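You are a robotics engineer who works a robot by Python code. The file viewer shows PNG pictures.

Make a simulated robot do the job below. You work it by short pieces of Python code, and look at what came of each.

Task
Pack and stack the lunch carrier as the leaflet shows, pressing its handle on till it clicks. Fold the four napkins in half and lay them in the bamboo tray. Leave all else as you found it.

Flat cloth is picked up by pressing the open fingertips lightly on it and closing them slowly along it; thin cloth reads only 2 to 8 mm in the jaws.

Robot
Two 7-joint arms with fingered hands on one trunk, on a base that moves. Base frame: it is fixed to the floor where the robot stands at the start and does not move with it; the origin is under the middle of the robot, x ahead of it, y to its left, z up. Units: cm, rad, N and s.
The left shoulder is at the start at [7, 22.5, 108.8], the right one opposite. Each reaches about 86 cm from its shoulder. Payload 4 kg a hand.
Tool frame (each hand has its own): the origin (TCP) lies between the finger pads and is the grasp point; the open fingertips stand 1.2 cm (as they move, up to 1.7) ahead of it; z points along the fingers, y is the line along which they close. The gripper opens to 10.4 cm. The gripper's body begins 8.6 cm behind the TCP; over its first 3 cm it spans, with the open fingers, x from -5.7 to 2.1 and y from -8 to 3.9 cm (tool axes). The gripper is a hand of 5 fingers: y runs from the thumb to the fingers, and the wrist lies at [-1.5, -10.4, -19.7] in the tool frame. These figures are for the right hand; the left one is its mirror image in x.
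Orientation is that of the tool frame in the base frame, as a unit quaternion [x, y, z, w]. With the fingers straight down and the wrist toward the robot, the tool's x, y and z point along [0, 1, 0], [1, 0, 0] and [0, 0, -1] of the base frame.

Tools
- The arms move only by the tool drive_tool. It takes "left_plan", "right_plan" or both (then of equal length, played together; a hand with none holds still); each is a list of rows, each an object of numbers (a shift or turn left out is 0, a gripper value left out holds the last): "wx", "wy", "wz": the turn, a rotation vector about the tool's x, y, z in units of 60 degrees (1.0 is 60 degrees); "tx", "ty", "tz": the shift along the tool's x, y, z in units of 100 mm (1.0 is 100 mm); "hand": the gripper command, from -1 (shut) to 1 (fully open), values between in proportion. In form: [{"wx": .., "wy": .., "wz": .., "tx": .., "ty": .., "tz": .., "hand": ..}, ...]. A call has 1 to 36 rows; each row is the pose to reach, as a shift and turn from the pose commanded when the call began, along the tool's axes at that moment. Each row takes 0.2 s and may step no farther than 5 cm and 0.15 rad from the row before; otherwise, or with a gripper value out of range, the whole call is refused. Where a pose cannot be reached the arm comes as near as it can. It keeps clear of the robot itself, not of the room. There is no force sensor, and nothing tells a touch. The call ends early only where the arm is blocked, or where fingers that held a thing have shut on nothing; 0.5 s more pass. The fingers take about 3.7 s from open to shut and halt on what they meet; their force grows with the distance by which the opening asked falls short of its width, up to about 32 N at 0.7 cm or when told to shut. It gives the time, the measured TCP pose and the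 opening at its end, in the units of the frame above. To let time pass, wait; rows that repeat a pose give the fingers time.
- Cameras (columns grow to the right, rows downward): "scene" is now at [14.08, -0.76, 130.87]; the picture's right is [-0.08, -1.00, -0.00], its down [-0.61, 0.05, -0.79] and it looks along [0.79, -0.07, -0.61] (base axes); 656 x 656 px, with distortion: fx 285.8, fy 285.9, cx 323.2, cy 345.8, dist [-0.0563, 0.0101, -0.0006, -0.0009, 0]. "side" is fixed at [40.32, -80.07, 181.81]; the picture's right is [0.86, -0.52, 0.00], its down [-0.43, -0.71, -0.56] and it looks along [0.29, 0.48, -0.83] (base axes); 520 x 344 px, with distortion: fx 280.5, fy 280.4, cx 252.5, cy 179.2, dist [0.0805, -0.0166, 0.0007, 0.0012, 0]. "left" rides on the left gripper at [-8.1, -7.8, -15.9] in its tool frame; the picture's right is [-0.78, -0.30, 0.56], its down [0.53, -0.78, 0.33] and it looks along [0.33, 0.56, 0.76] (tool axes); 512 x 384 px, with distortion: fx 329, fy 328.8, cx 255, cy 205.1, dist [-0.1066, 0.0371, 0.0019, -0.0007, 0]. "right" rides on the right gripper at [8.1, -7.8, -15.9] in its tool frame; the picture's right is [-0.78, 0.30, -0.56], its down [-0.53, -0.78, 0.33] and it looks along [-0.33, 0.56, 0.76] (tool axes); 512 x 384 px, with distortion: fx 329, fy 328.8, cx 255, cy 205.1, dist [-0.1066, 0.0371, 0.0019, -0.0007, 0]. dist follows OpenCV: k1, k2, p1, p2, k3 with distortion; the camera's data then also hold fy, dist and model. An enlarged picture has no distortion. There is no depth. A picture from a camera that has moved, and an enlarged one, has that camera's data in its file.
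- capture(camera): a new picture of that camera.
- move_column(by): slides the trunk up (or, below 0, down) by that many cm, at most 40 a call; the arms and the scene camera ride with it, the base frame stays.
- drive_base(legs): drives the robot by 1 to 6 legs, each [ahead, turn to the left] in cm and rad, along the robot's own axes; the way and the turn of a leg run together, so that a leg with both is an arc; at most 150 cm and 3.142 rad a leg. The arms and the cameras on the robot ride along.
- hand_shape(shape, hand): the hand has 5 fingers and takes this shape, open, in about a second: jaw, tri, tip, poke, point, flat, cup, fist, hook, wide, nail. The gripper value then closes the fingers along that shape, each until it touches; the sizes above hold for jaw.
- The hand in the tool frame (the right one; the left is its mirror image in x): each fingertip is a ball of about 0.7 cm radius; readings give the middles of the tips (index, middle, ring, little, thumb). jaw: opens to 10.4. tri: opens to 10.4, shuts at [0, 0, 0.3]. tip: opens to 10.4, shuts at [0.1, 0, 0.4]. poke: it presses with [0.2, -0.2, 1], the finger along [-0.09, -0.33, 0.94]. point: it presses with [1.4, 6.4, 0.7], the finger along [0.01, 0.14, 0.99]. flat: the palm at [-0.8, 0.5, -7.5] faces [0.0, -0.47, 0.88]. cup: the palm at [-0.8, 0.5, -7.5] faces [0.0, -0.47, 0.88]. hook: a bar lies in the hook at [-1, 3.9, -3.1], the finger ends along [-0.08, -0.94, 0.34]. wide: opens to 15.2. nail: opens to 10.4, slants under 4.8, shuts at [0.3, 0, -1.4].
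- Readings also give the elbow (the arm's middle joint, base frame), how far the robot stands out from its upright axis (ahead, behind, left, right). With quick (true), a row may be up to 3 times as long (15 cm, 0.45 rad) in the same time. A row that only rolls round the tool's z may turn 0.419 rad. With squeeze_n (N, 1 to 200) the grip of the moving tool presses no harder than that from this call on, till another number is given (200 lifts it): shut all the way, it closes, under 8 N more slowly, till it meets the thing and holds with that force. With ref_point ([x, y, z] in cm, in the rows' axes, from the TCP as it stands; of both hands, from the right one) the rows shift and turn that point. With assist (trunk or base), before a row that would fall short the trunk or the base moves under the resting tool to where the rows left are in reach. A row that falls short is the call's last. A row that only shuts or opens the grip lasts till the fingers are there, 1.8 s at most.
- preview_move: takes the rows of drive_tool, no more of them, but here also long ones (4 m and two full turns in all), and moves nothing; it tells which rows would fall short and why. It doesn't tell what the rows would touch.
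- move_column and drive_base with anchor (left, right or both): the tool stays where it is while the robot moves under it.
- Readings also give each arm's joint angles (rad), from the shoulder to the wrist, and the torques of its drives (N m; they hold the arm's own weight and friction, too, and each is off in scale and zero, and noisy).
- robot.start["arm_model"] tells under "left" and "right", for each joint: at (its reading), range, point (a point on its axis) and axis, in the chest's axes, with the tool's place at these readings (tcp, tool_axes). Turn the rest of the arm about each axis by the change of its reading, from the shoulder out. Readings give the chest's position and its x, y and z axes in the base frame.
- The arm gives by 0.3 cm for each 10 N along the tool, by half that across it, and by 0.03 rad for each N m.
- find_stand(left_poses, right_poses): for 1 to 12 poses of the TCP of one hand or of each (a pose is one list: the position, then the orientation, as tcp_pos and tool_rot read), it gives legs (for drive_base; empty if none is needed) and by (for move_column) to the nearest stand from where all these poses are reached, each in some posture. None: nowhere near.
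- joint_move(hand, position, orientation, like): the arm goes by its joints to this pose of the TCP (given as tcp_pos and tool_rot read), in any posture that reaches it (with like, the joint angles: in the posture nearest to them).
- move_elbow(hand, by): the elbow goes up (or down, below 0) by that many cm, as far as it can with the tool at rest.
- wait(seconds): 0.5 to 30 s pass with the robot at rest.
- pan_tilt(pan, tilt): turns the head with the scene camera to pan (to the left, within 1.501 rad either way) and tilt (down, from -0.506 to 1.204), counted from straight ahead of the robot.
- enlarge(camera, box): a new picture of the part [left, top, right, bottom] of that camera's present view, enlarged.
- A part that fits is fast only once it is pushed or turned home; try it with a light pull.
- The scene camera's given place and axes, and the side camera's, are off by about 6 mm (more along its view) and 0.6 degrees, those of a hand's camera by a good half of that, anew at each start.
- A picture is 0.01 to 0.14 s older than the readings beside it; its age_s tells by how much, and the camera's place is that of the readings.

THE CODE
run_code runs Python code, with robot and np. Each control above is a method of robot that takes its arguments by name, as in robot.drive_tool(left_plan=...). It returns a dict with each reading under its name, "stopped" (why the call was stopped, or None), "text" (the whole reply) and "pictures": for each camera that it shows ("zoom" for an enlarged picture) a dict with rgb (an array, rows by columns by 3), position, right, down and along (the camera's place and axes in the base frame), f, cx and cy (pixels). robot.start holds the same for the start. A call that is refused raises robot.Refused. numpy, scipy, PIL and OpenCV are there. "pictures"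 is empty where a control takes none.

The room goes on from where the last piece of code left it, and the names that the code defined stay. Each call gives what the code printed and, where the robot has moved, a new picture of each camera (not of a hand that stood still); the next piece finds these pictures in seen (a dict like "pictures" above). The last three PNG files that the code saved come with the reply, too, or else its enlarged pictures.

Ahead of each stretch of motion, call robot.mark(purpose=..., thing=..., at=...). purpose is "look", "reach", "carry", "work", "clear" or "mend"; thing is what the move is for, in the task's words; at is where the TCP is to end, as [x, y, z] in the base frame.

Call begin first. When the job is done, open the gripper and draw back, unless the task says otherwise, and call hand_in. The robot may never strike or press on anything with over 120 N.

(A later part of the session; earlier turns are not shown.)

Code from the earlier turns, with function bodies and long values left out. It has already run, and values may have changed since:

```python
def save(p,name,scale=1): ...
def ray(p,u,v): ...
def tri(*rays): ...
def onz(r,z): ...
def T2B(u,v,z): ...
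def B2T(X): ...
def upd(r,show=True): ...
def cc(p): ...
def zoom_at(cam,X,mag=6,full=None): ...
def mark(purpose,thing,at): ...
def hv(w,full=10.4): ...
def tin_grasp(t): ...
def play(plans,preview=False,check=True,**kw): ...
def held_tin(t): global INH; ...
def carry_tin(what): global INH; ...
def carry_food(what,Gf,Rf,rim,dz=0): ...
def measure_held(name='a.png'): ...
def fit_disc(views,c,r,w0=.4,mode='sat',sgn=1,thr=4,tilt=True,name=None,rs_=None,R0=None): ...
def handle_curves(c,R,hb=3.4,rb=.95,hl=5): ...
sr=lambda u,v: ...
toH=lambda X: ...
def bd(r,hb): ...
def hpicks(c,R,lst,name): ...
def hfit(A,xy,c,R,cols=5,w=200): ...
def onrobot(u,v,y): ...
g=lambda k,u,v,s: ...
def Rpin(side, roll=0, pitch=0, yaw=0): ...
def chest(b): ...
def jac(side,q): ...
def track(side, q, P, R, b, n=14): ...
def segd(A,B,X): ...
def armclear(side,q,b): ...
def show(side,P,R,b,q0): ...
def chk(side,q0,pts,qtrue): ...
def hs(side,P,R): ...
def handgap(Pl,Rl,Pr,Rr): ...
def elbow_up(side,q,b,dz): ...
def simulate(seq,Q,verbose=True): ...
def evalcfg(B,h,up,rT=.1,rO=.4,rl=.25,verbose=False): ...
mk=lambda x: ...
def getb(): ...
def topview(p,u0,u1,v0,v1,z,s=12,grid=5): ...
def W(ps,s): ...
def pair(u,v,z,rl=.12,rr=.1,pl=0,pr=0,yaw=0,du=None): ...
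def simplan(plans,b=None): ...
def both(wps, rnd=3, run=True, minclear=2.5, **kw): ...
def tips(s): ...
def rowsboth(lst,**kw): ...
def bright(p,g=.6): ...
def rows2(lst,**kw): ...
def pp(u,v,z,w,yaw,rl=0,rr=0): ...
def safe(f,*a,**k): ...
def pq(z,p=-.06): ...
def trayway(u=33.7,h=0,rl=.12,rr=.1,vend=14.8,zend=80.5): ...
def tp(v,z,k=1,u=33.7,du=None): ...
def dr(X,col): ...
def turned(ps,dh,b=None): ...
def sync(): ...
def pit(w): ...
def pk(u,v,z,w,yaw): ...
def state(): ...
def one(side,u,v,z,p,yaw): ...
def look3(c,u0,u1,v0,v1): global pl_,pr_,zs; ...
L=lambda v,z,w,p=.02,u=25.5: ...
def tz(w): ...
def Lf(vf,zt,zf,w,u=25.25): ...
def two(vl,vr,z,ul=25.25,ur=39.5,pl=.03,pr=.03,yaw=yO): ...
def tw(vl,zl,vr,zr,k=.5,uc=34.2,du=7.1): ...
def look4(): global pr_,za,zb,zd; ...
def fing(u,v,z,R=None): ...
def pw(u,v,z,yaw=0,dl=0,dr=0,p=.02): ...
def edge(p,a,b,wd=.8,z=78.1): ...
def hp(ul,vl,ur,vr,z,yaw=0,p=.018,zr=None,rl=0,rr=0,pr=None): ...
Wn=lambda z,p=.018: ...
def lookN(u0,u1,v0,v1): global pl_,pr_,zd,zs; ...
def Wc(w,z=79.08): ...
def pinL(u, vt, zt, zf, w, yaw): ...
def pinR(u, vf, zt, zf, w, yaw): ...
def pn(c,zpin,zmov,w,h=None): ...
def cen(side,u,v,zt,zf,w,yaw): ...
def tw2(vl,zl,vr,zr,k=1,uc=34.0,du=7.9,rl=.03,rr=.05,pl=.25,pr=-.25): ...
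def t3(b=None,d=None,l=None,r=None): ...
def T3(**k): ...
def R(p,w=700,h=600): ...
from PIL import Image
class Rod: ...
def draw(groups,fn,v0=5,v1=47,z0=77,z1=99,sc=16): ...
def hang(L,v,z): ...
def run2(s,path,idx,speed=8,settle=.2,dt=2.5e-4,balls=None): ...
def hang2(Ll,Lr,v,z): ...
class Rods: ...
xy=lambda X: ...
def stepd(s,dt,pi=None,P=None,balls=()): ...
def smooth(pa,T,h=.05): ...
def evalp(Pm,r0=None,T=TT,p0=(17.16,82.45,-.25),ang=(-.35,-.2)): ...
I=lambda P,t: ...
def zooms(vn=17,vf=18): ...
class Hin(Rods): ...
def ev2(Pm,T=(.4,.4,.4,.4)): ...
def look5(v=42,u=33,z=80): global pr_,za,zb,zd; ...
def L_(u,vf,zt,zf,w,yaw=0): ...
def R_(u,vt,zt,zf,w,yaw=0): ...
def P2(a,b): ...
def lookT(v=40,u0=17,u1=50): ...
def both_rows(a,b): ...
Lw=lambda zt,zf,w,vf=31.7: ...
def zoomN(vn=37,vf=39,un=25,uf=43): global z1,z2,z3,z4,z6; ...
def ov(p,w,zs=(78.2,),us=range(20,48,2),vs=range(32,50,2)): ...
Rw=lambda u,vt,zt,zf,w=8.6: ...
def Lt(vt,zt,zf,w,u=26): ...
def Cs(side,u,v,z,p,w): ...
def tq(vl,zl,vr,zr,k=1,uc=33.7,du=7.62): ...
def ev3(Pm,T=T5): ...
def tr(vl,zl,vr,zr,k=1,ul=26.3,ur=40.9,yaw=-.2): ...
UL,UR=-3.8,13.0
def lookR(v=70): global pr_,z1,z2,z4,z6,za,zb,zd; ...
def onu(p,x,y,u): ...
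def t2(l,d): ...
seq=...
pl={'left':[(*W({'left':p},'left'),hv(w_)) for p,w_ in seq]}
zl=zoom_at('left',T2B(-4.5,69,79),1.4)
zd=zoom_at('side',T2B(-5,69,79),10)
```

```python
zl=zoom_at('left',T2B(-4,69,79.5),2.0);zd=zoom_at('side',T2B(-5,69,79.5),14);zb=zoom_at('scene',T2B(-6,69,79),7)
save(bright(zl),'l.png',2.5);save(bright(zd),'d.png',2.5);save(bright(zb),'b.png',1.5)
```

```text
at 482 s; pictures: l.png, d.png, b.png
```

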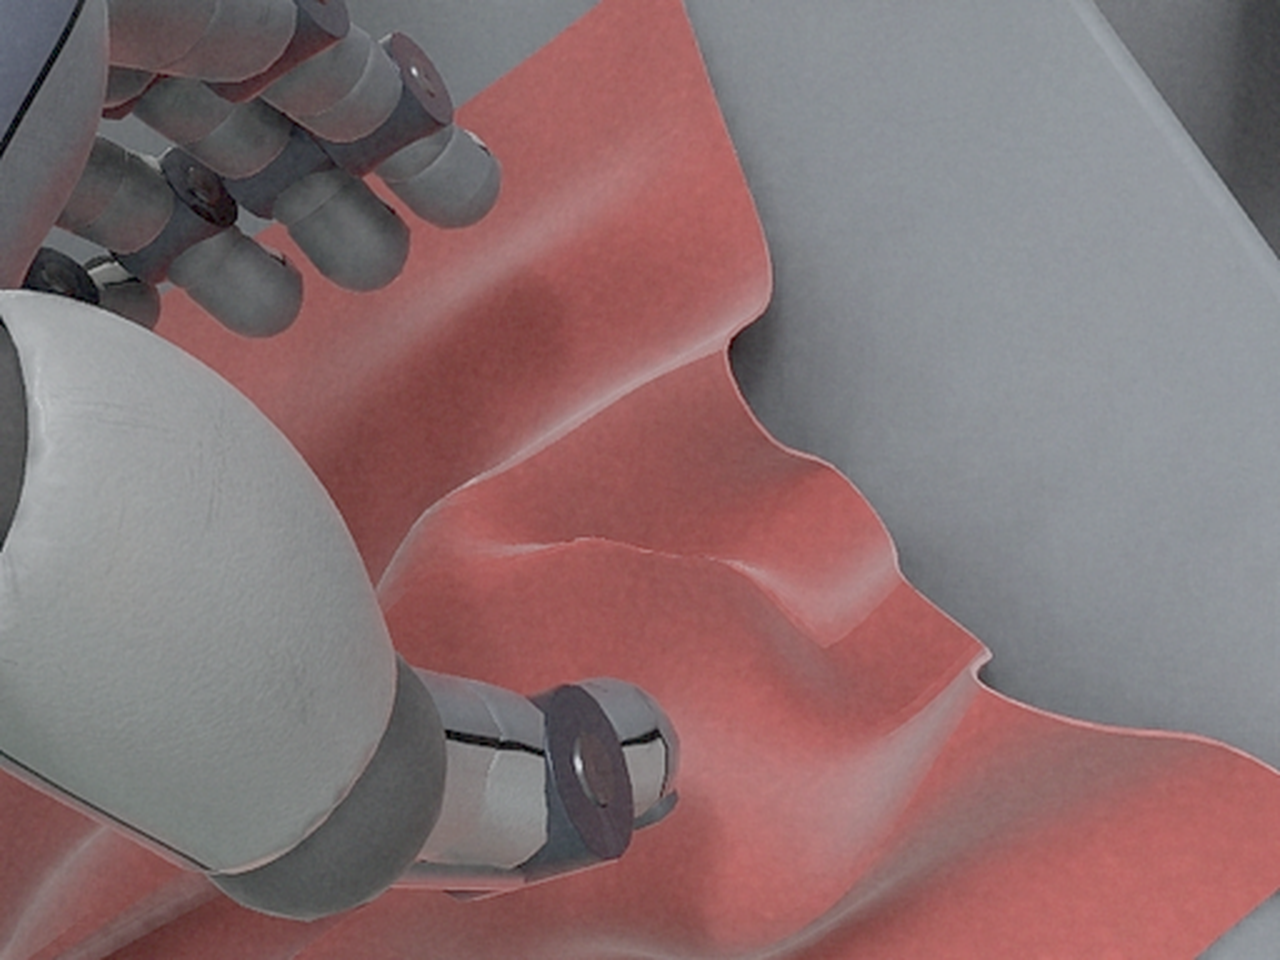

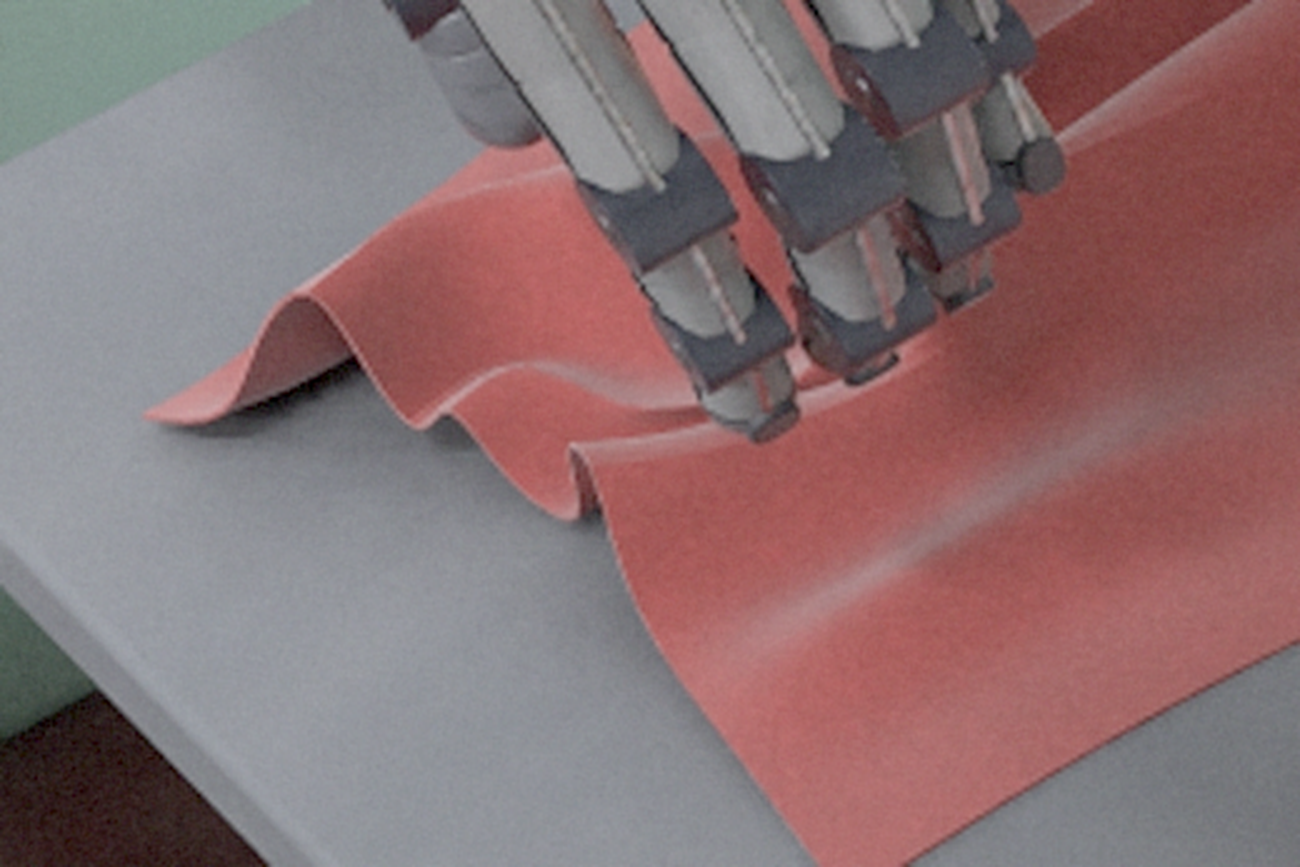

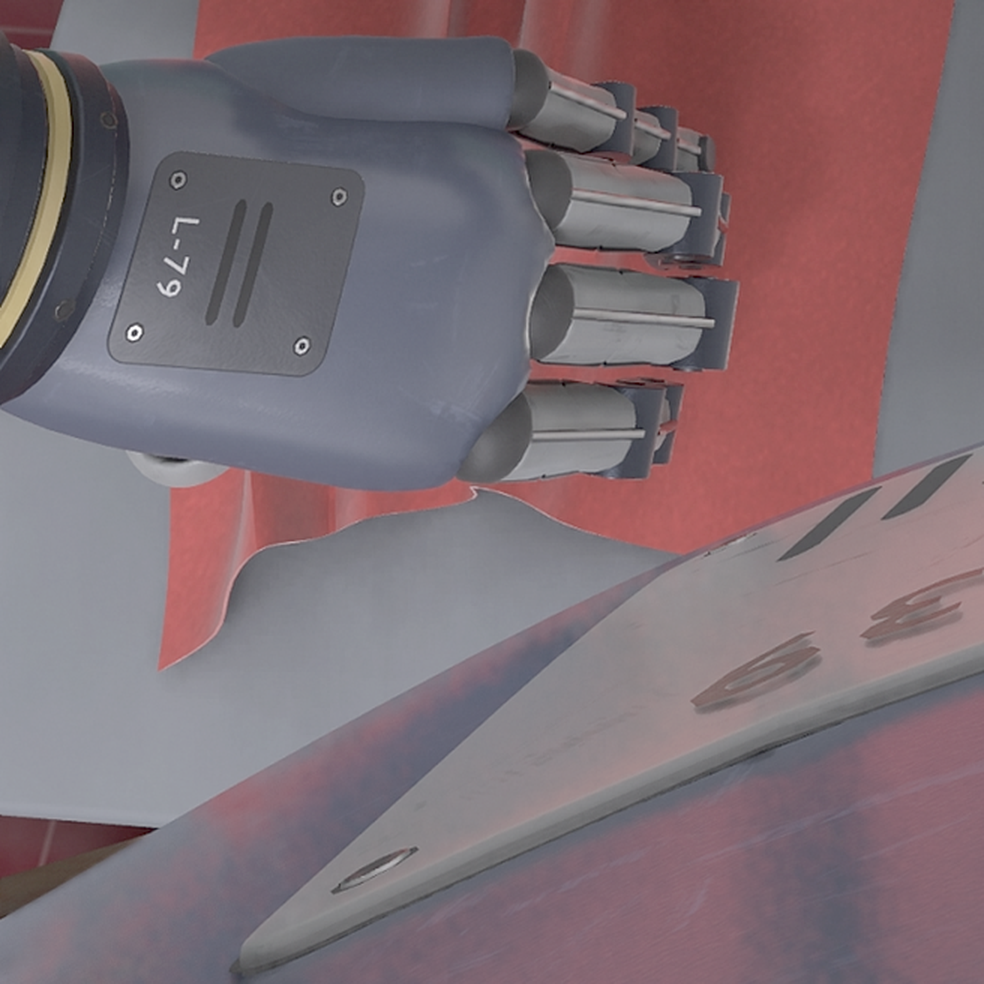

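```python
def t2(l,d,s=2.5):
    X,e=tri(ray(cc(zl),l[0]/s,l[1]/s),ray(cc(zd),d[0]/s,d[1]/s));return B2T(X).round(2),e
def curve3(El,Ed,s=2.5,n=300):
    # match two polylines by epipolar distance, in order
    def res(E):
        E=np.array(E,float);t=np.r_[0,np.cumsum(np.linalg.norm(np.diff(E,axis=0),axis=1))];q=np.linspace(0,t[-1],n);return np.c_[np.interp(q,t,E[:,0]),np.interp(q,t,E[:,1])]
    A=res(El);B=res(Ed)
    ra=[ray(cc(zl),x/s,y/s) for x,y in A];rb=[ray(cc(zd),x/s,y/s) for x,y in B]
    oa=ra[0][0];ob=rb[0][0];Da=np.array([r[1] for r in ra]);Db=np.array([r[1] for r in rb])
    N=np.cross(Da[:,None],Db[None]);C=np.abs(N@(ob-oa))/np.linalg.norm(N,axis=2)
    D=np.full((n,n),1e9);D[0,0]=0
    for i in range(n):
        for j in range(n):
            if i or j: D[i,j]=C[i,j]+min(D[i-1,j] if i else 1e9,D[i,j-1] if j else 1e9,D[i-1,j-1] if i and j else 1e9)
    i=j=n-1;P=[]
    while i or j:
        P.append((i,j));c=[(D[i-1,j-1] if i and j else 1e9,i-1,j-1),(D[i-1,j] if i else 1e9,i-1,j),(D[i,j-1] if j else 1e9,i,j-1)];_,i,j=min(c)
    P=P[::-1][::12]
    return np.array([B2T(tri(ra[i],rb[j])[0]) for i,j in P])
pts=[((768,290),(628,590)),((728,348),(578,446)),((785,447),(572,518)),((835,468),(535,505)),((900,570),(448,414)),((988,655),(412,426)),((975,678),(305,296))]
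for l,d in pts: print(l,d,t2(l,d))
El=[(683,0),(720,115),(760,220),(771,270),(767,308),(740,330),(728,348),(738,385),(765,430),(790,450),(835,468),(870,505),(893,545),(902,573),(945,612),(988,652),(975,675),(1010,703),(1080,724),(1200,738),(1240,750),(1280,772)]
Ed=[(822,867),(750,765),(680,675),(635,600),(608,520),(590,465),(577,446),(573,480),(578,505),(570,518),(535,505),(495,460),(465,422),(447,414),(420,428),(400,412),(365,360),(330,310),(305,296),(280,305),(255,345),(240,390),(215,418),(180,423)]
Q=curve3(El,Ed);a=np.r_[0,np.cumsum(np.linalg.norm(np.diff(Q,axis=0),axis=1))]
print(np.c_[Q,a].round(1))
```

```text
(768, 290) (628, 590) (array([-6.74, 67.42, 78.85]), [0.01, 0.01])
(728, 348) (578, 446) (array([-6.27, 68.63, 80.51]), [0.06, 0.06])
(785, 447) (572, 518) (array([-6.23, 69.57, 78.72]), [0.29, 0.29])
(835, 468) (535, 505) (array([-6.62, 70.15, 78.71]), [0.17, 0.17])
(900, 570) (448, 414) (array([-6.88, 71.92, 79.38]), [0.05, 0.05])
(988, 655) (412, 426) (array([-7.18, 73.1 , 78.51]), [0.04, 0.04])
(975, 678) (305, 296) (array([-7.57, 73.75, 80.94]), [0.08, 0.08])
[[-7.3 61.6 77.9  0. ]
 [-7.3 62.4 78.1  0.8]
 [-7.2 63.2 78.1  1.6]
 [-7.1 64.  78.3  2.4]
 [-7.  64.8 78.3  3.3]
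 [-7.  65.6 78.3  4.1]
 [-6.9 66.4 78.3  4.8]
 [-6.8 67.1 78.5  5.6]
 [-6.6 67.6 78.9  6.2]
 [-6.5 67.9 79.4  6.9]
 [-6.3 68.3 79.9  7.5]
 [-6.2 68.8 80.1  8.1]
 [-6.1 69.3 79.9  8.7]
 [-6.1 69.7 79.3  9.4]
 [-6.3 69.9 78.5 10.2]
 [-6.4 70.4 78.1 10.8]
 [-6.4 70.9 77.8 11.4]
 [-6.6 71.3 78.1 11.9]
 [-6.7 71.4 78.8 12.6]
 [-6.8 72.  79.1 13.3]
 [-7.  72.4 78.9 13.8]
 [-7.1 72.9 78.6 14.4]
 [-7.3 73.1 78.9 14.8]
 [-7.3 73.3 79.5 15.5]
 [-7.4 73.5 80.2 16.2]
 [-7.5 73.8 80.7 16.7]
 [-7.8 74.2 80.6 17.2]
 [-8.1 74.4 80.3 17.7]
 [-8.4 74.6 79.9 18.3]
 [-8.7 74.8 79.3 18.9]
 [-9.  75.  78.9 19.5]
 [-9.3 75.3 78.5 20. ]
 [-9.6 75.5 78.5 20.4]]
at 482 s; pictures: none, as the robot has not moved
```

```python
def epi(l,Ed,s=2.5):
    E=np.array(Ed,float);t=np.r_[0,np.cumsum(np.linalg.norm(np.diff(E,axis=0),axis=1))];q=np.linspace(0,t[-1],150)
    c=[t2(l,(x,y),s) for x,y in zip(np.interp(q,t,E[:,0]),np.interp(q,t,E[:,1]))]
    return min(c,key=lambda r:r[1][0])
C1=[(578,446),(650,440),(720,425),(800,400),(870,375),(940,330)]
for l in [(728,348),(660,378),(600,410),(540,445),(480,480),(430,512),(400,555),(383,590)]: print(l,epi(l,C1),[B2T(onz(ray(cc(zl),l[0]/2.5,l[1]/2.5),z)).round(1).tolist() for z in (79.5,80.5)])
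C2=[(448,414),(490,378),(530,365),(580,378),(640,405),(700,408),(800,385),(850,370)]
for l in [(900,570),(830,640),(780,600),(740,565),(660,553),(590,540),(500,550),(450,520)]: print(l,epi(l,C2),[B2T(onz(ray(cc(zl),l[0]/2.5,l[1]/2.5),z)).round(1).tolist() for z in (79.5,80.5)])
zr=zoom_at('right',T2B(4,71,79.5),1.5);save(bright(zr),'r.png',2)
im=ov if False else None
```

```text
(728, 348) (array([-6.27, 68.63, 80.51]), [0.06, 0.06]) [[-6.0, 68.2, 79.5], [-6.3, 68.6, 80.5]]
(660, 378) (array([-5.17, 68.36, 80.19]), [0.01, 0.01]) [[-4.9, 68.0, 79.5], [-5.3, 68.5, 80.5]]
(600, 410) (array([-4.05, 68.19, 79.94]), [0.01, 0.01]) [[-3.9, 68.0, 79.5], [-4.3, 68.5, 80.5]]
(540, 445) (array([-2.87, 68.08, 79.74]), [0.0, 0.0]) [[-2.8, 68.0, 79.5], [-3.2, 68.4, 80.5]]
(480, 480) (array([-1.69, 68.02, 79.65]), [0.0, 0.0]) [[-1.6, 68.0, 79.5], [-2.2, 68.4, 80.5]]
(430, 512) (array([-0.75, 68.07, 79.69]), [0.01, 0.01]) [[-0.6, 68.0, 79.5], [-1.2, 68.4, 80.5]]
(400, 555) (array([-0.37, 68.4 , 79.61]), [0.35, 0.35]) [[0.1, 68.3, 79.5], [-0.5, 68.8, 80.5]]
(383, 590) (array([-0.1 , 68.71, 79.49]), [0.57, 0.57]) [[0.6, 68.7, 79.5], [-0.1, 69.1, 80.5]]
(900, 570) (array([-6.84, 71.92, 79.39]), [0.01, 0.01]) [[-6.9, 72.0, 79.5], [-7.1, 72.2, 80.5]]
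(830, 640) (array([-5.56, 72.24, 79.2 ]), [0.01, 0.01]) [[-5.6, 72.3, 79.5], [-6.0, 72.6, 80.5]]
(780, 600) (array([-5.16, 71.52, 79.27]), [0.0, 0.0]) [[-5.2, 71.6, 79.5], [-5.6, 71.9, 80.5]]
(740, 565) (array([-4.76, 70.8 , 79.06]), [0.0, 0.0]) [[-4.9, 70.9, 79.5], [-5.3, 71.3, 80.5]]
(660, 553) (array([-3.61, 70.01, 78.76]), [0.01, 0.01]) [[-3.9, 70.3, 79.5], [-4.3, 70.6, 80.5]]
(590, 540) (array([-2.72, 69.4 , 78.93]), [0.0, 0.0]) [[-3.0, 69.6, 79.5], [-3.5, 70.0, 80.5]]
(500, 550) (array([-1.73, 68.97, 79.22]), [0.29, 0.29]) [[-1.6, 69.1, 79.5], [-2.1, 69.5, 80.5]]
(450, 520) (array([-1.69, 68.44, 79.81]), [0.52, 0.52]) [[-0.9, 68.3, 79.5], [-1.5, 68.7, 80.5]]
at 482 s; pictures: r.png
```

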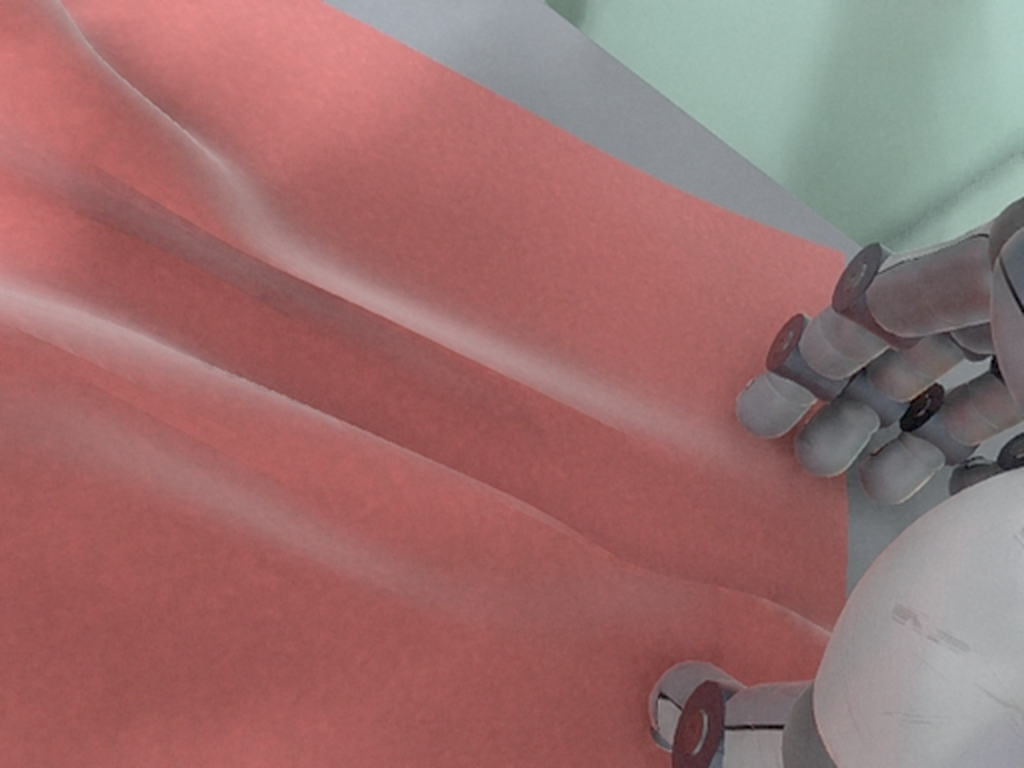

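```python
UL=-3.2
mark('work','red napkin',T2B(UL,68,79.3))
seq=[]
for u,zt,zf in [(-3.6,82.0,82.1),(-3.4,80.9,81.2),(-3.25,80.0,80.4),(UL,79.4,79.9),(UL,79.0,79.6),(UL,78.7,79.4),(UL,78.55,79.3),(UL,78.55,79.3)]:
    seq.append((pinL(u,73.55,zt,zf,7.0,0),7.0))
for a in np.linspace(0,1,8)[1:]:
    w=7.0-2.45*a;seq.append((pinL(UL,73.55-3.1*a,78.55,79.3,w,0),w))
pl={'left':[(*W({'left':p},'left'),hv(w_)) for p,w_ in seq]}
simplan(pl)
safe(play,pl);state();lookR(68)
zl=zoom_at('left',T2B(-4.5,69,79.5),1.8);zd=zoom_at('side',T2B(-5,69,79.5),12)
Image.fromarray(np.hstack([R(zl,780)[:560],np.pad(R(zd,780),((0,60),(0,0),(0,0)))[:560]])).save('b2.png')
```

```text
sim left clear 64.3 margin (0.52, 3) j6min 0.25 err 0.0 q [ 0.59  1.05 -1.86  1.82  1.99 -0.31 -1.81]
left t 485.1 at [46.81 42.12 79.59] err [-0.053  0.63   0.318] rot err [ 0.027  0.005 -0.   ] open 4.4 q [0.642, 1.052, -1.916, 1.836, 1.923, -0.284, -1.73] chest z 136.38
left open 4.4 tcp [-3.12 68.03 79.59] tips [[-3.7, 66.18, 79.65], [-2.03, 65.14, 79.6], [-3.17, 71.4, 78.95]] tq [ 0.03  4.35 -0.24 -1.91  0.49 -0.81  0.03]
right open 5.0 tcp [12.86 73.09 79.28] tips [[12.19, 76.35, 79.01], [13.91, 76.25, 78.92], [12.89, 69.81, 78.87]] tq [ 0.82 -4.32 -0.86 -0.95 -0.31 -0.45 -0.11]
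at 486 s; pictures: scene, left, side, t.png, b.png, b2.png
```

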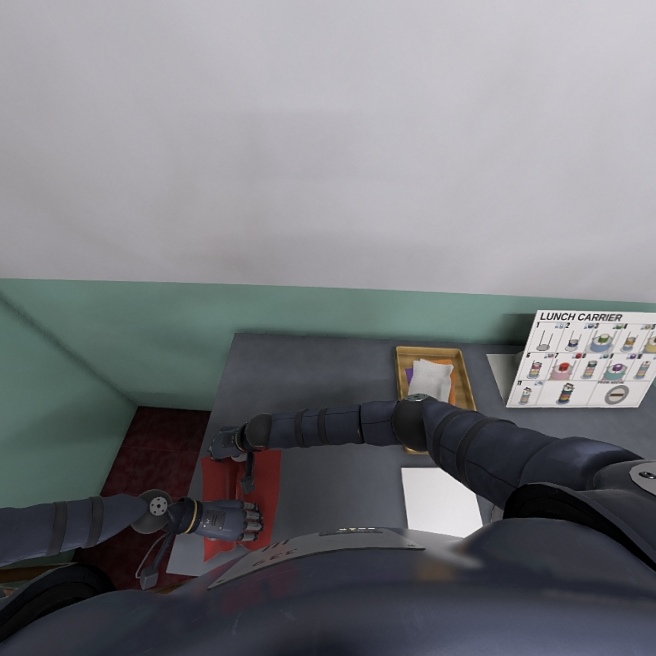

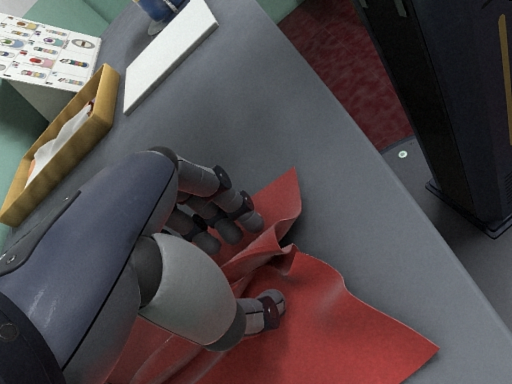

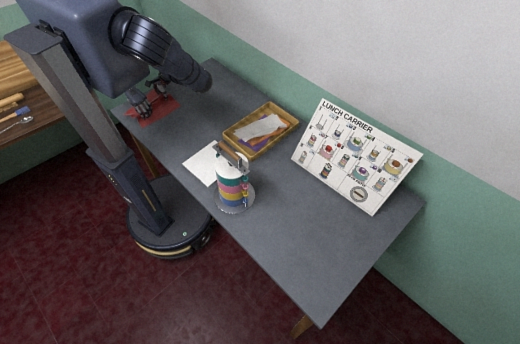

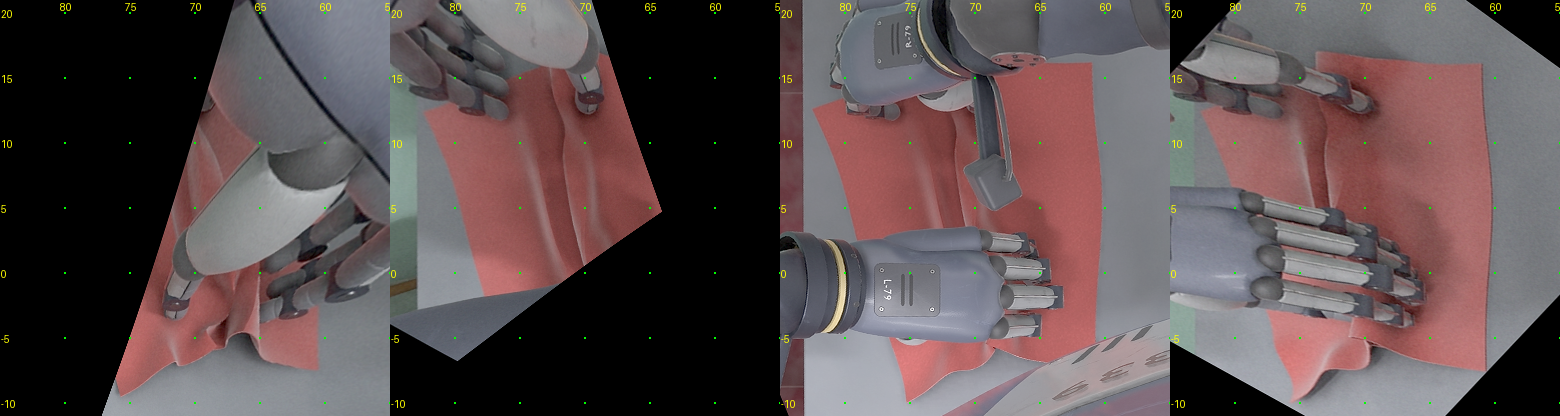

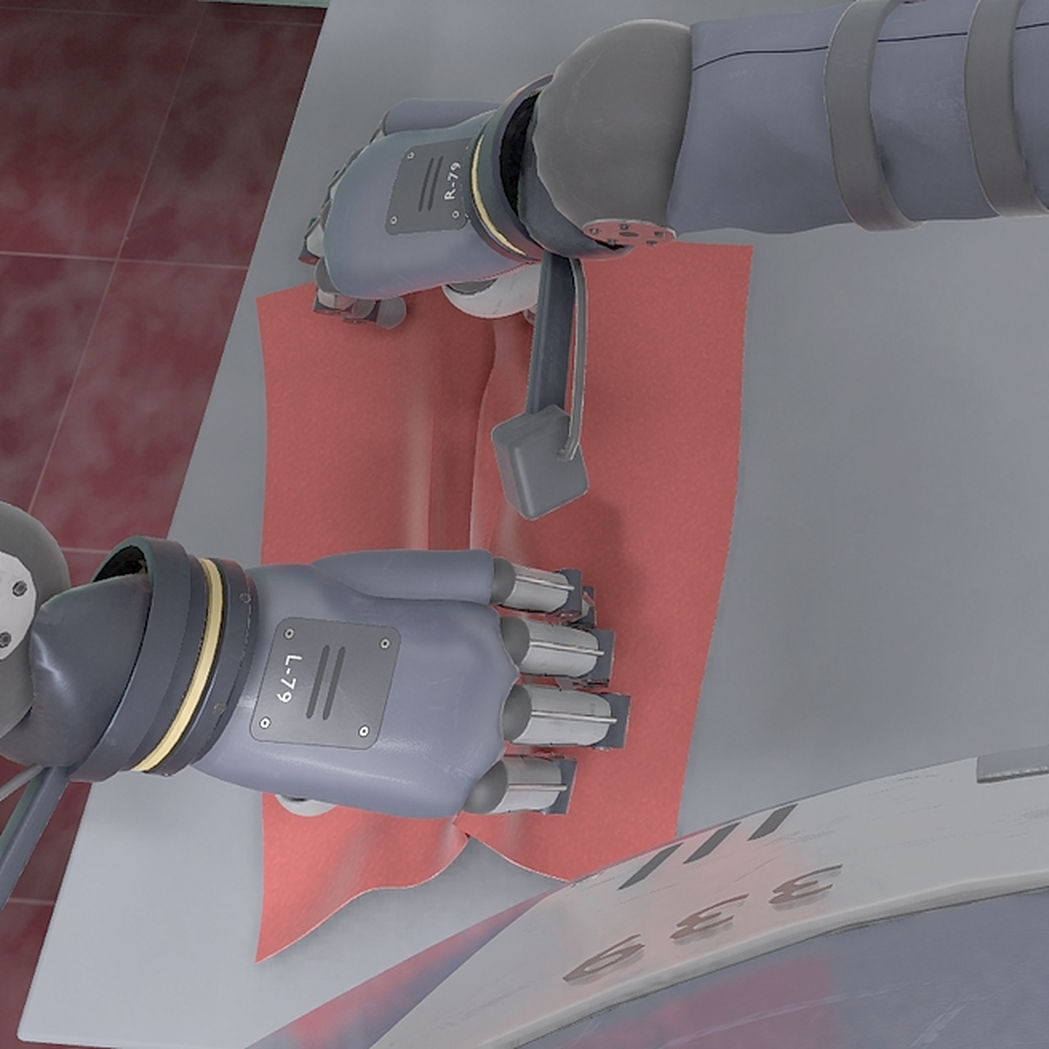

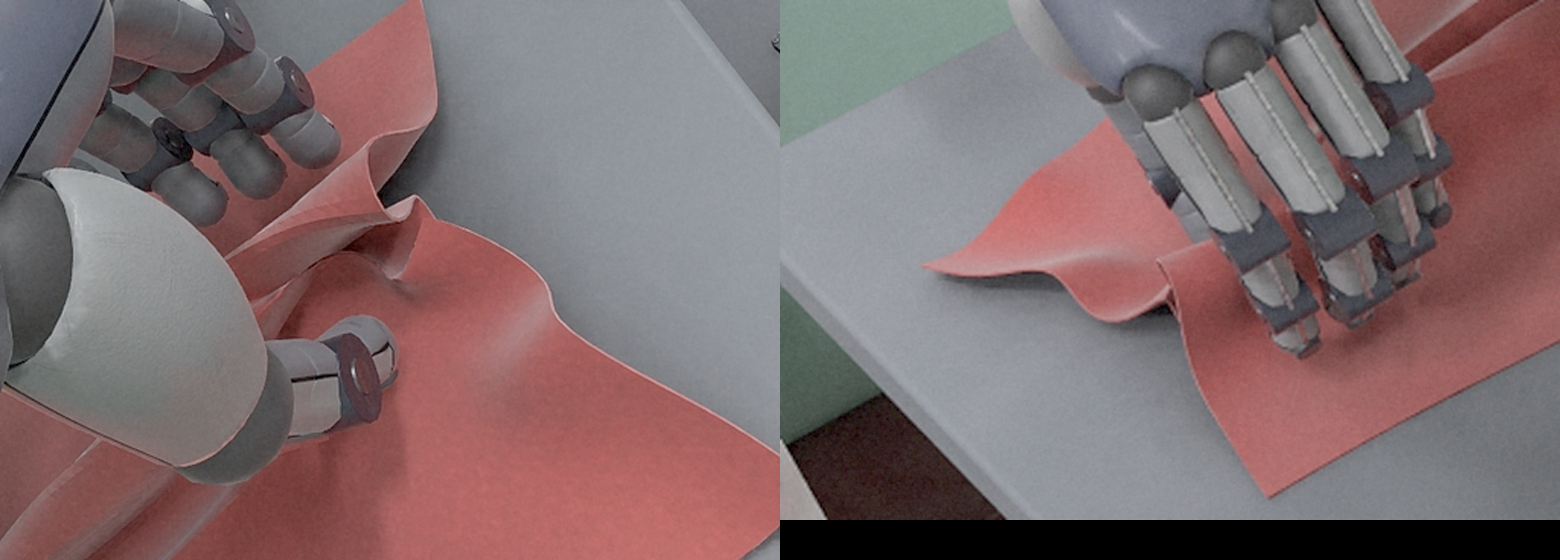

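```python
zl=zoom_at('left',T2B(-4,68,79.8),3.0);zd=zoom_at('side',T2B(-5.5,68,79.5),14);zb=zoom_at('scene',T2B(-6,68,79),7)
save(bright(zl),'l.png',2.5);save(bright(zd),'d.png',2.5);save(bright(zb),'b.png',1.5)
```

```text
at 486 s; pictures: l.png, d.png, b.png
```

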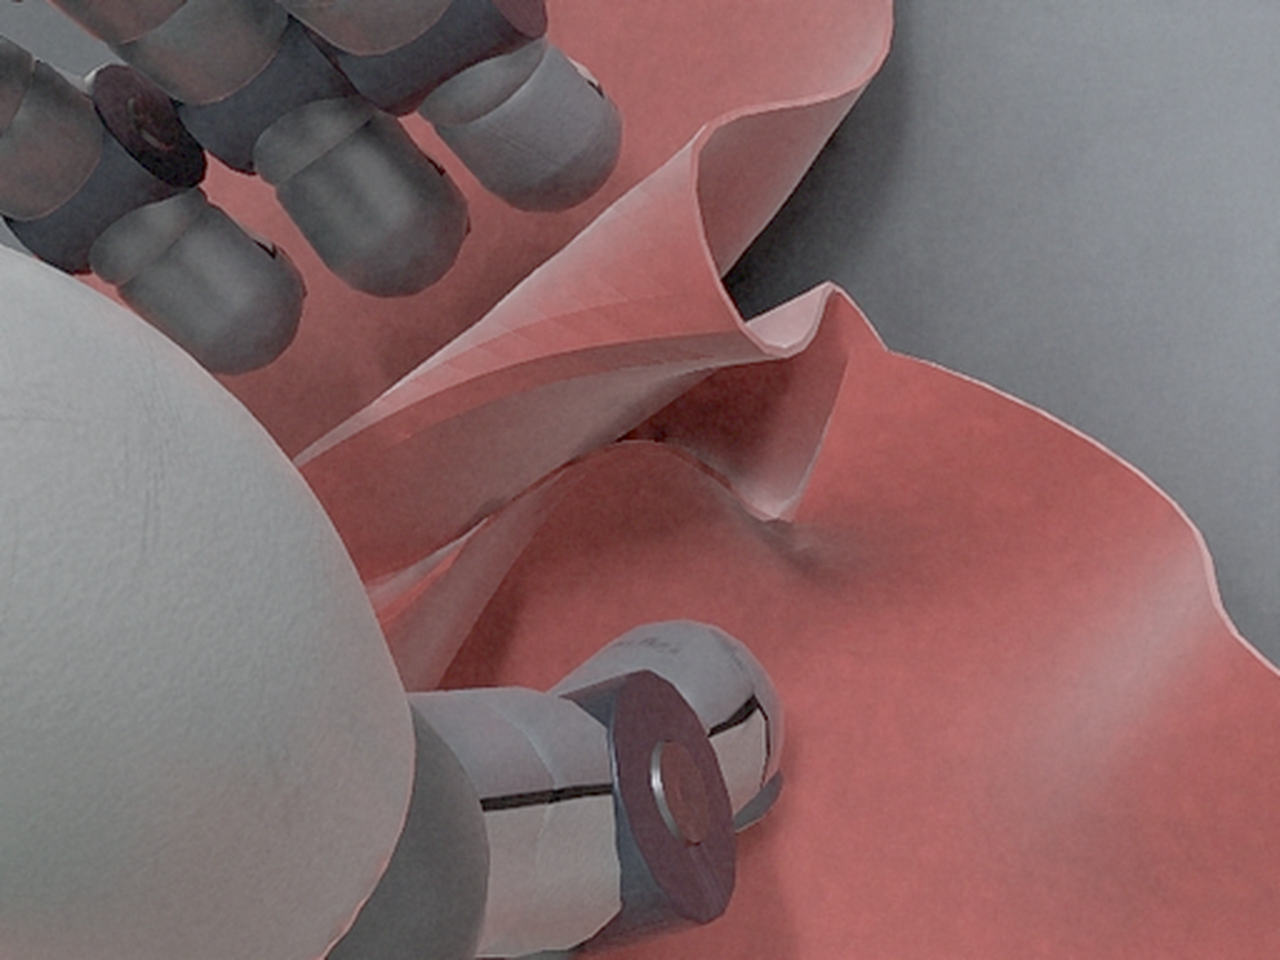

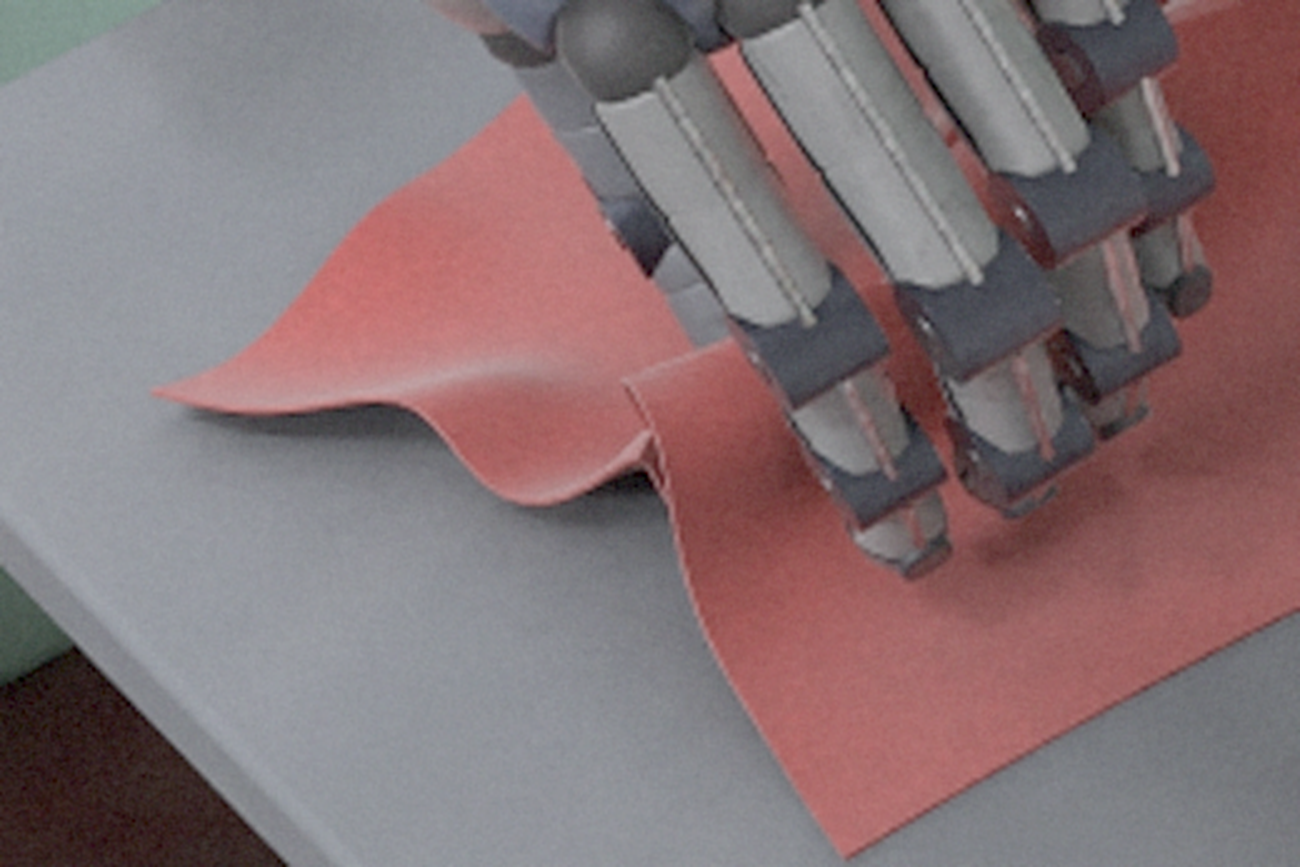

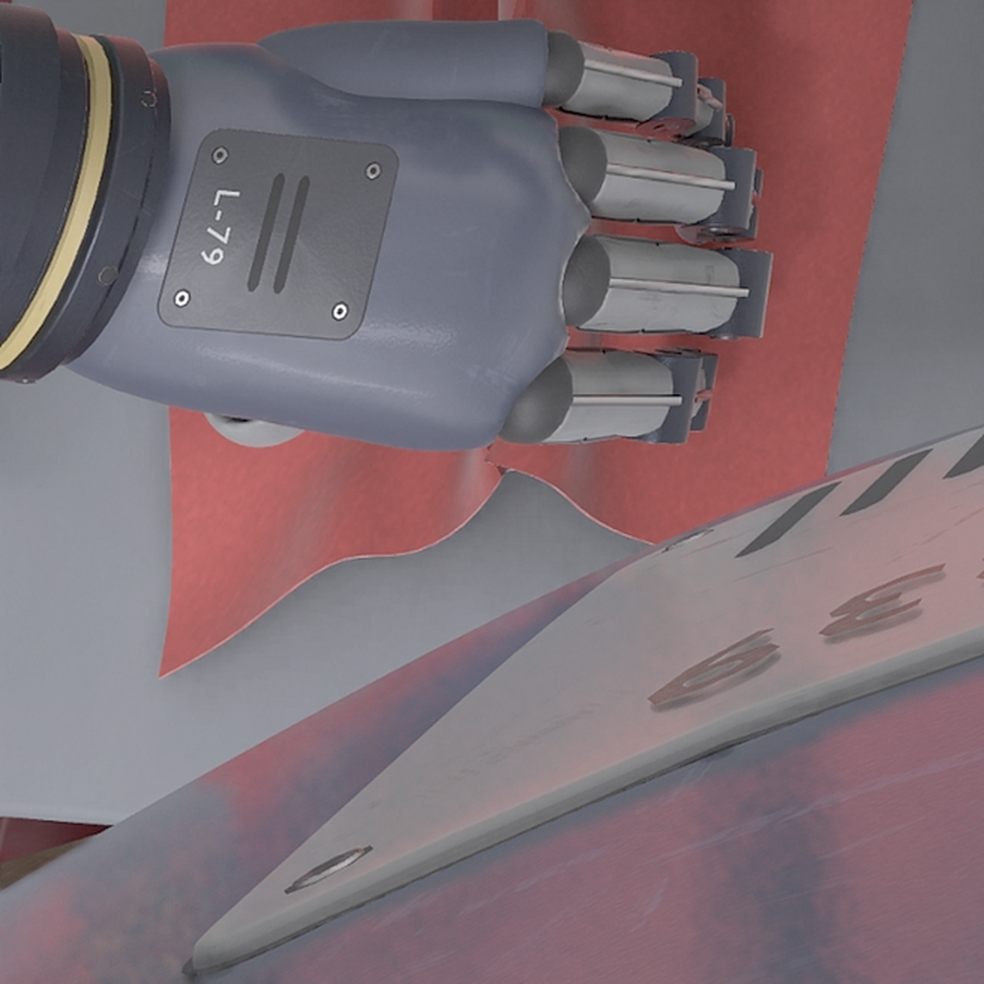

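```python
mark('work','red napkin',T2B(UL,67.4,79.3))
seq=[]
for w,vt,zt,zf in [(4.15,70.25,78.62,79.2),(3.7,70.0,78.75,79.1),(3.25,69.75,78.85,79.05),(2.8,69.5,78.92,79.0),(2.3,69.25,78.95,79.0),(1.8,69.0,78.97,79.0),(1.3,68.75,78.97,79.0)]:
    seq.append((pinL(UL,vt,zt,zf,w,0),w))
seq+=[(seq[-1][0],0),(seq[-1][0],0)]
pl={'left':[(*W({'left':p},'left'),hv(w_)) for p,w_ in seq]}
simplan(pl)
safe(play,pl,squeeze_n=12);state()
zl=zoom_at('left',T2B(-4,68,79.8),2.2);zd=zoom_at('side',T2B(-5.5,68,79.5),12);zr=zoom_at('right',T2B(12,72,79.5),2);zd2=zoom_at('side',T2B(13,72,79.5),12)
Image.fromarray(np.vstack([np.hstack([R(zl,780)[:520],R(zd,780)[:520]]),np.hstack([R(zr,780)[:520],R(zd2,780)[:520]])])).save('b2.png')
```

```text
sim left clear 64.4 margin (0.37, 3) j6min 0.14 err 0.0 q [ 0.85  0.97 -2.2   1.87  1.55 -0.14 -1.26]
left t 487.9 at [46.8  41.43 79.39] err [-0.079  0.013  0.058] rot err [-0.003 -0.    -0.003] open 1.11 q [0.759, 1.004, -2.077, 1.876, 1.548, -0.201, -1.302] chest z 136.35
left open 1.11 tcp [-3.27 67.36 79.39] tips [[-3.85, 66.02, 79.01], [-2.17, 66.34, 79.06], [-3.23, 68.85, 78.95]] tq [ 1.84  6.63  0.85 -1.77  0.4  -0.43  0.05]
right open 4.97 tcp [12.9  73.03 79.27] tips [[12.23, 76.29, 79.01], [13.95, 76.2, 78.92], [12.93, 69.75, 78.85]] tq [ 0.88 -4.78 -0.75 -0.79 -0.19 -0.24 -0.12]
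at 488 s; pictures: scene, left, side, b2.png
```

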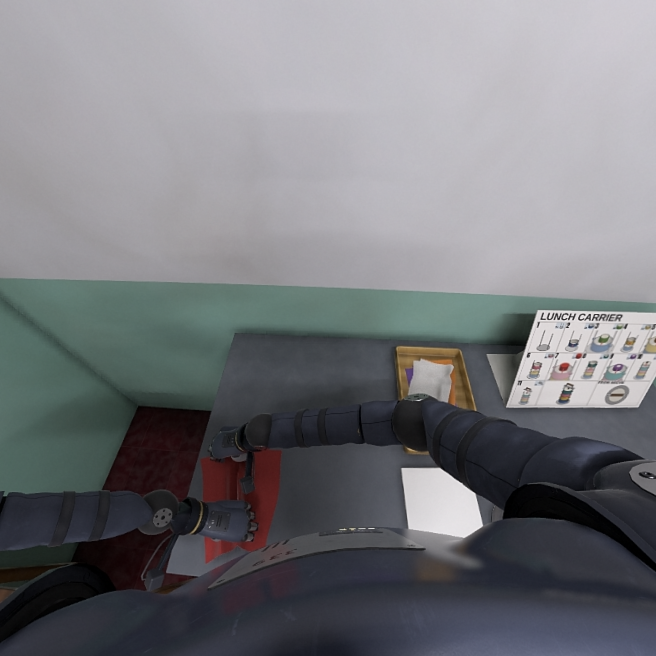

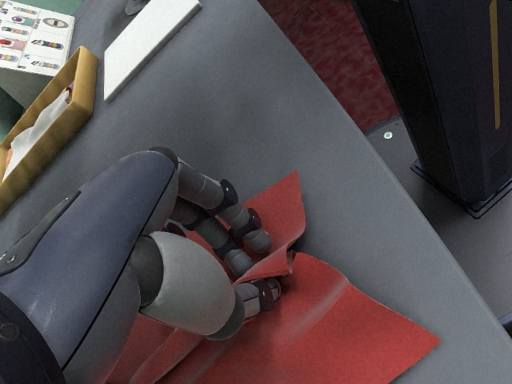

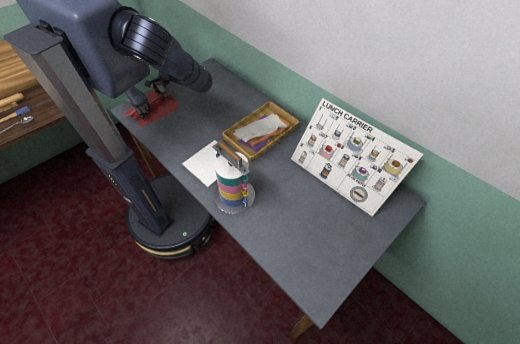

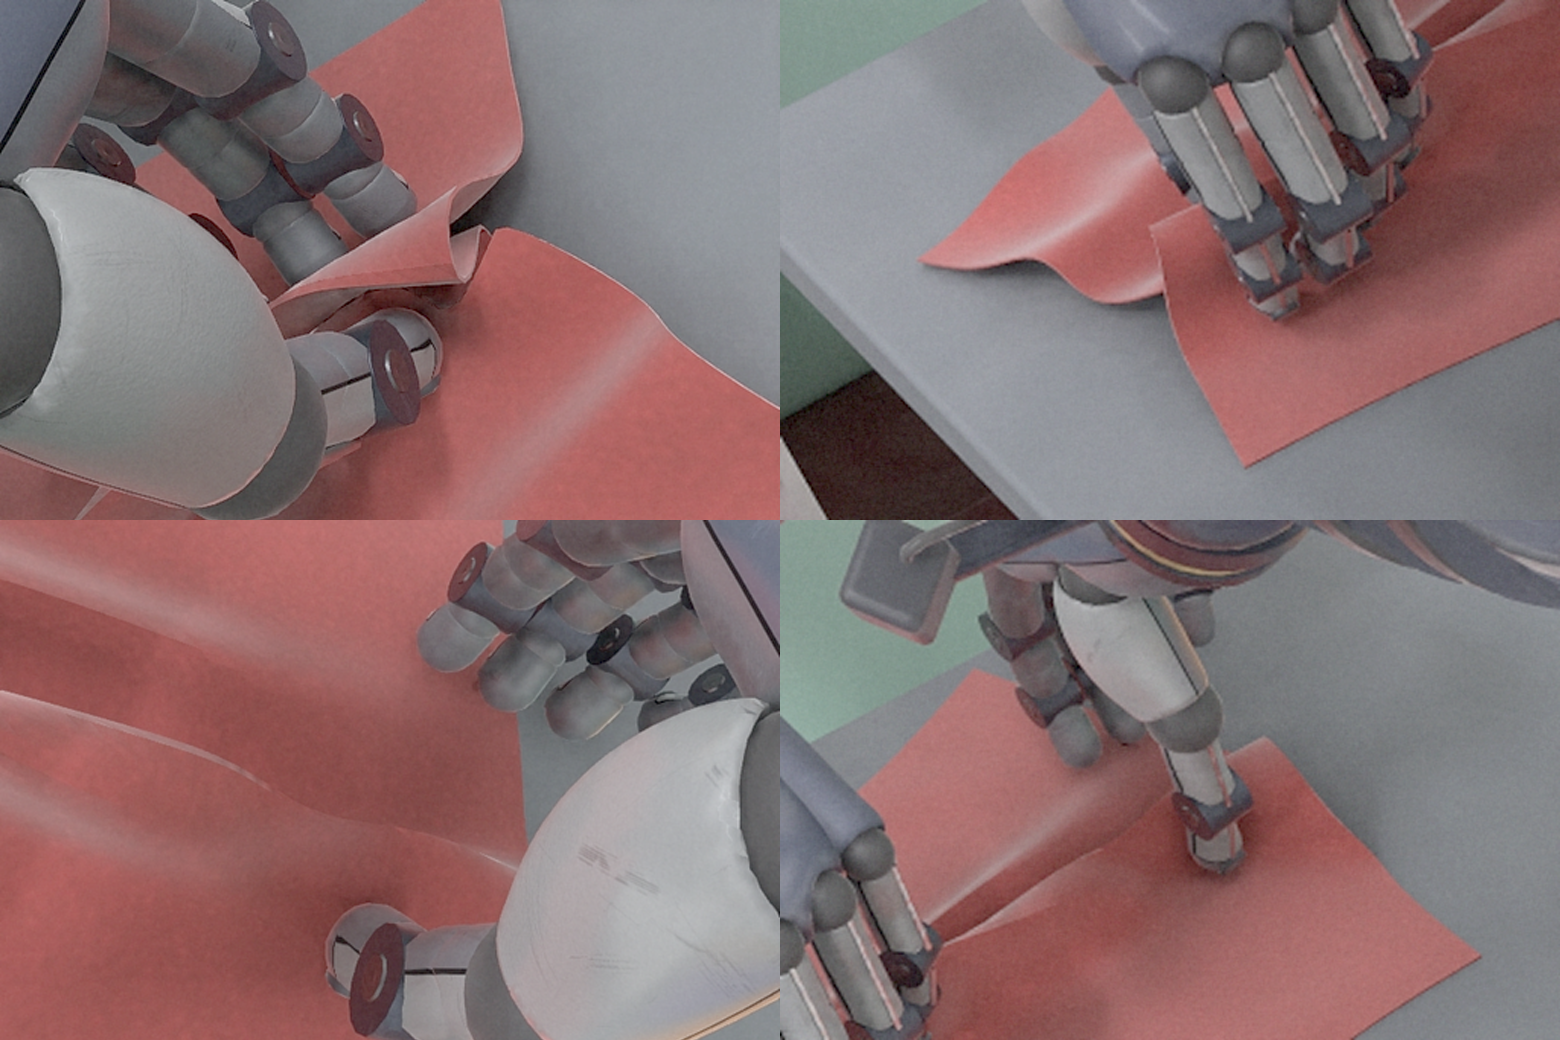

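```python
r=robot.capture(camera='left');upd(r);state();print(r['text'][:900])
zl=zoom_at('left',T2B(-3.3,67.6,79.3),5);save(bright(zl),'l.png',2)
```

```text
left open 1.11 tcp [-3.27 67.36 79.39] tips [[-3.85, 66.02, 79.01], [-2.17, 66.34, 79.06], [-3.23, 68.85, 78.95]] tq [ 1.84  6.63  0.85 -1.77  0.4  -0.43  0.05]
right open 4.97 tcp [12.9  73.03 79.27] tips [[12.23, 76.29, 79.01], [13.95, 76.2, 78.92], [12.93, 69.75, 78.85]] tq [ 0.88 -4.78 -0.75 -0.79 -0.19 -0.24 -0.12]
taken
at 489 s; pictures: l.png
```

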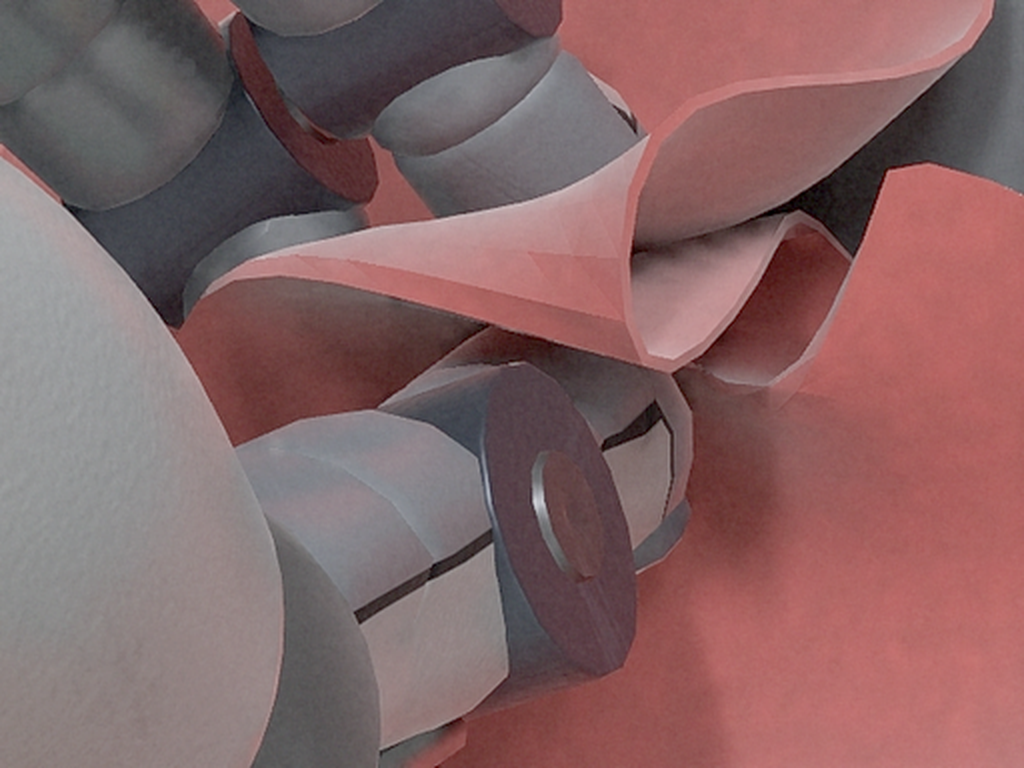

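```python
zl=zoom_at('right',T2B(12,72,79.5),2);zd=zoom_at('side',T2B(13,72,79.5),14);zb=zoom_at('scene',T2B(10,72,79),7)
save(bright(zl),'l.png',2.5);save(bright(zd),'d.png',2.5);save(bright(zb),'b.png',1.5)
```

```text
at 489 s; pictures: l.png, d.png, b.png
```

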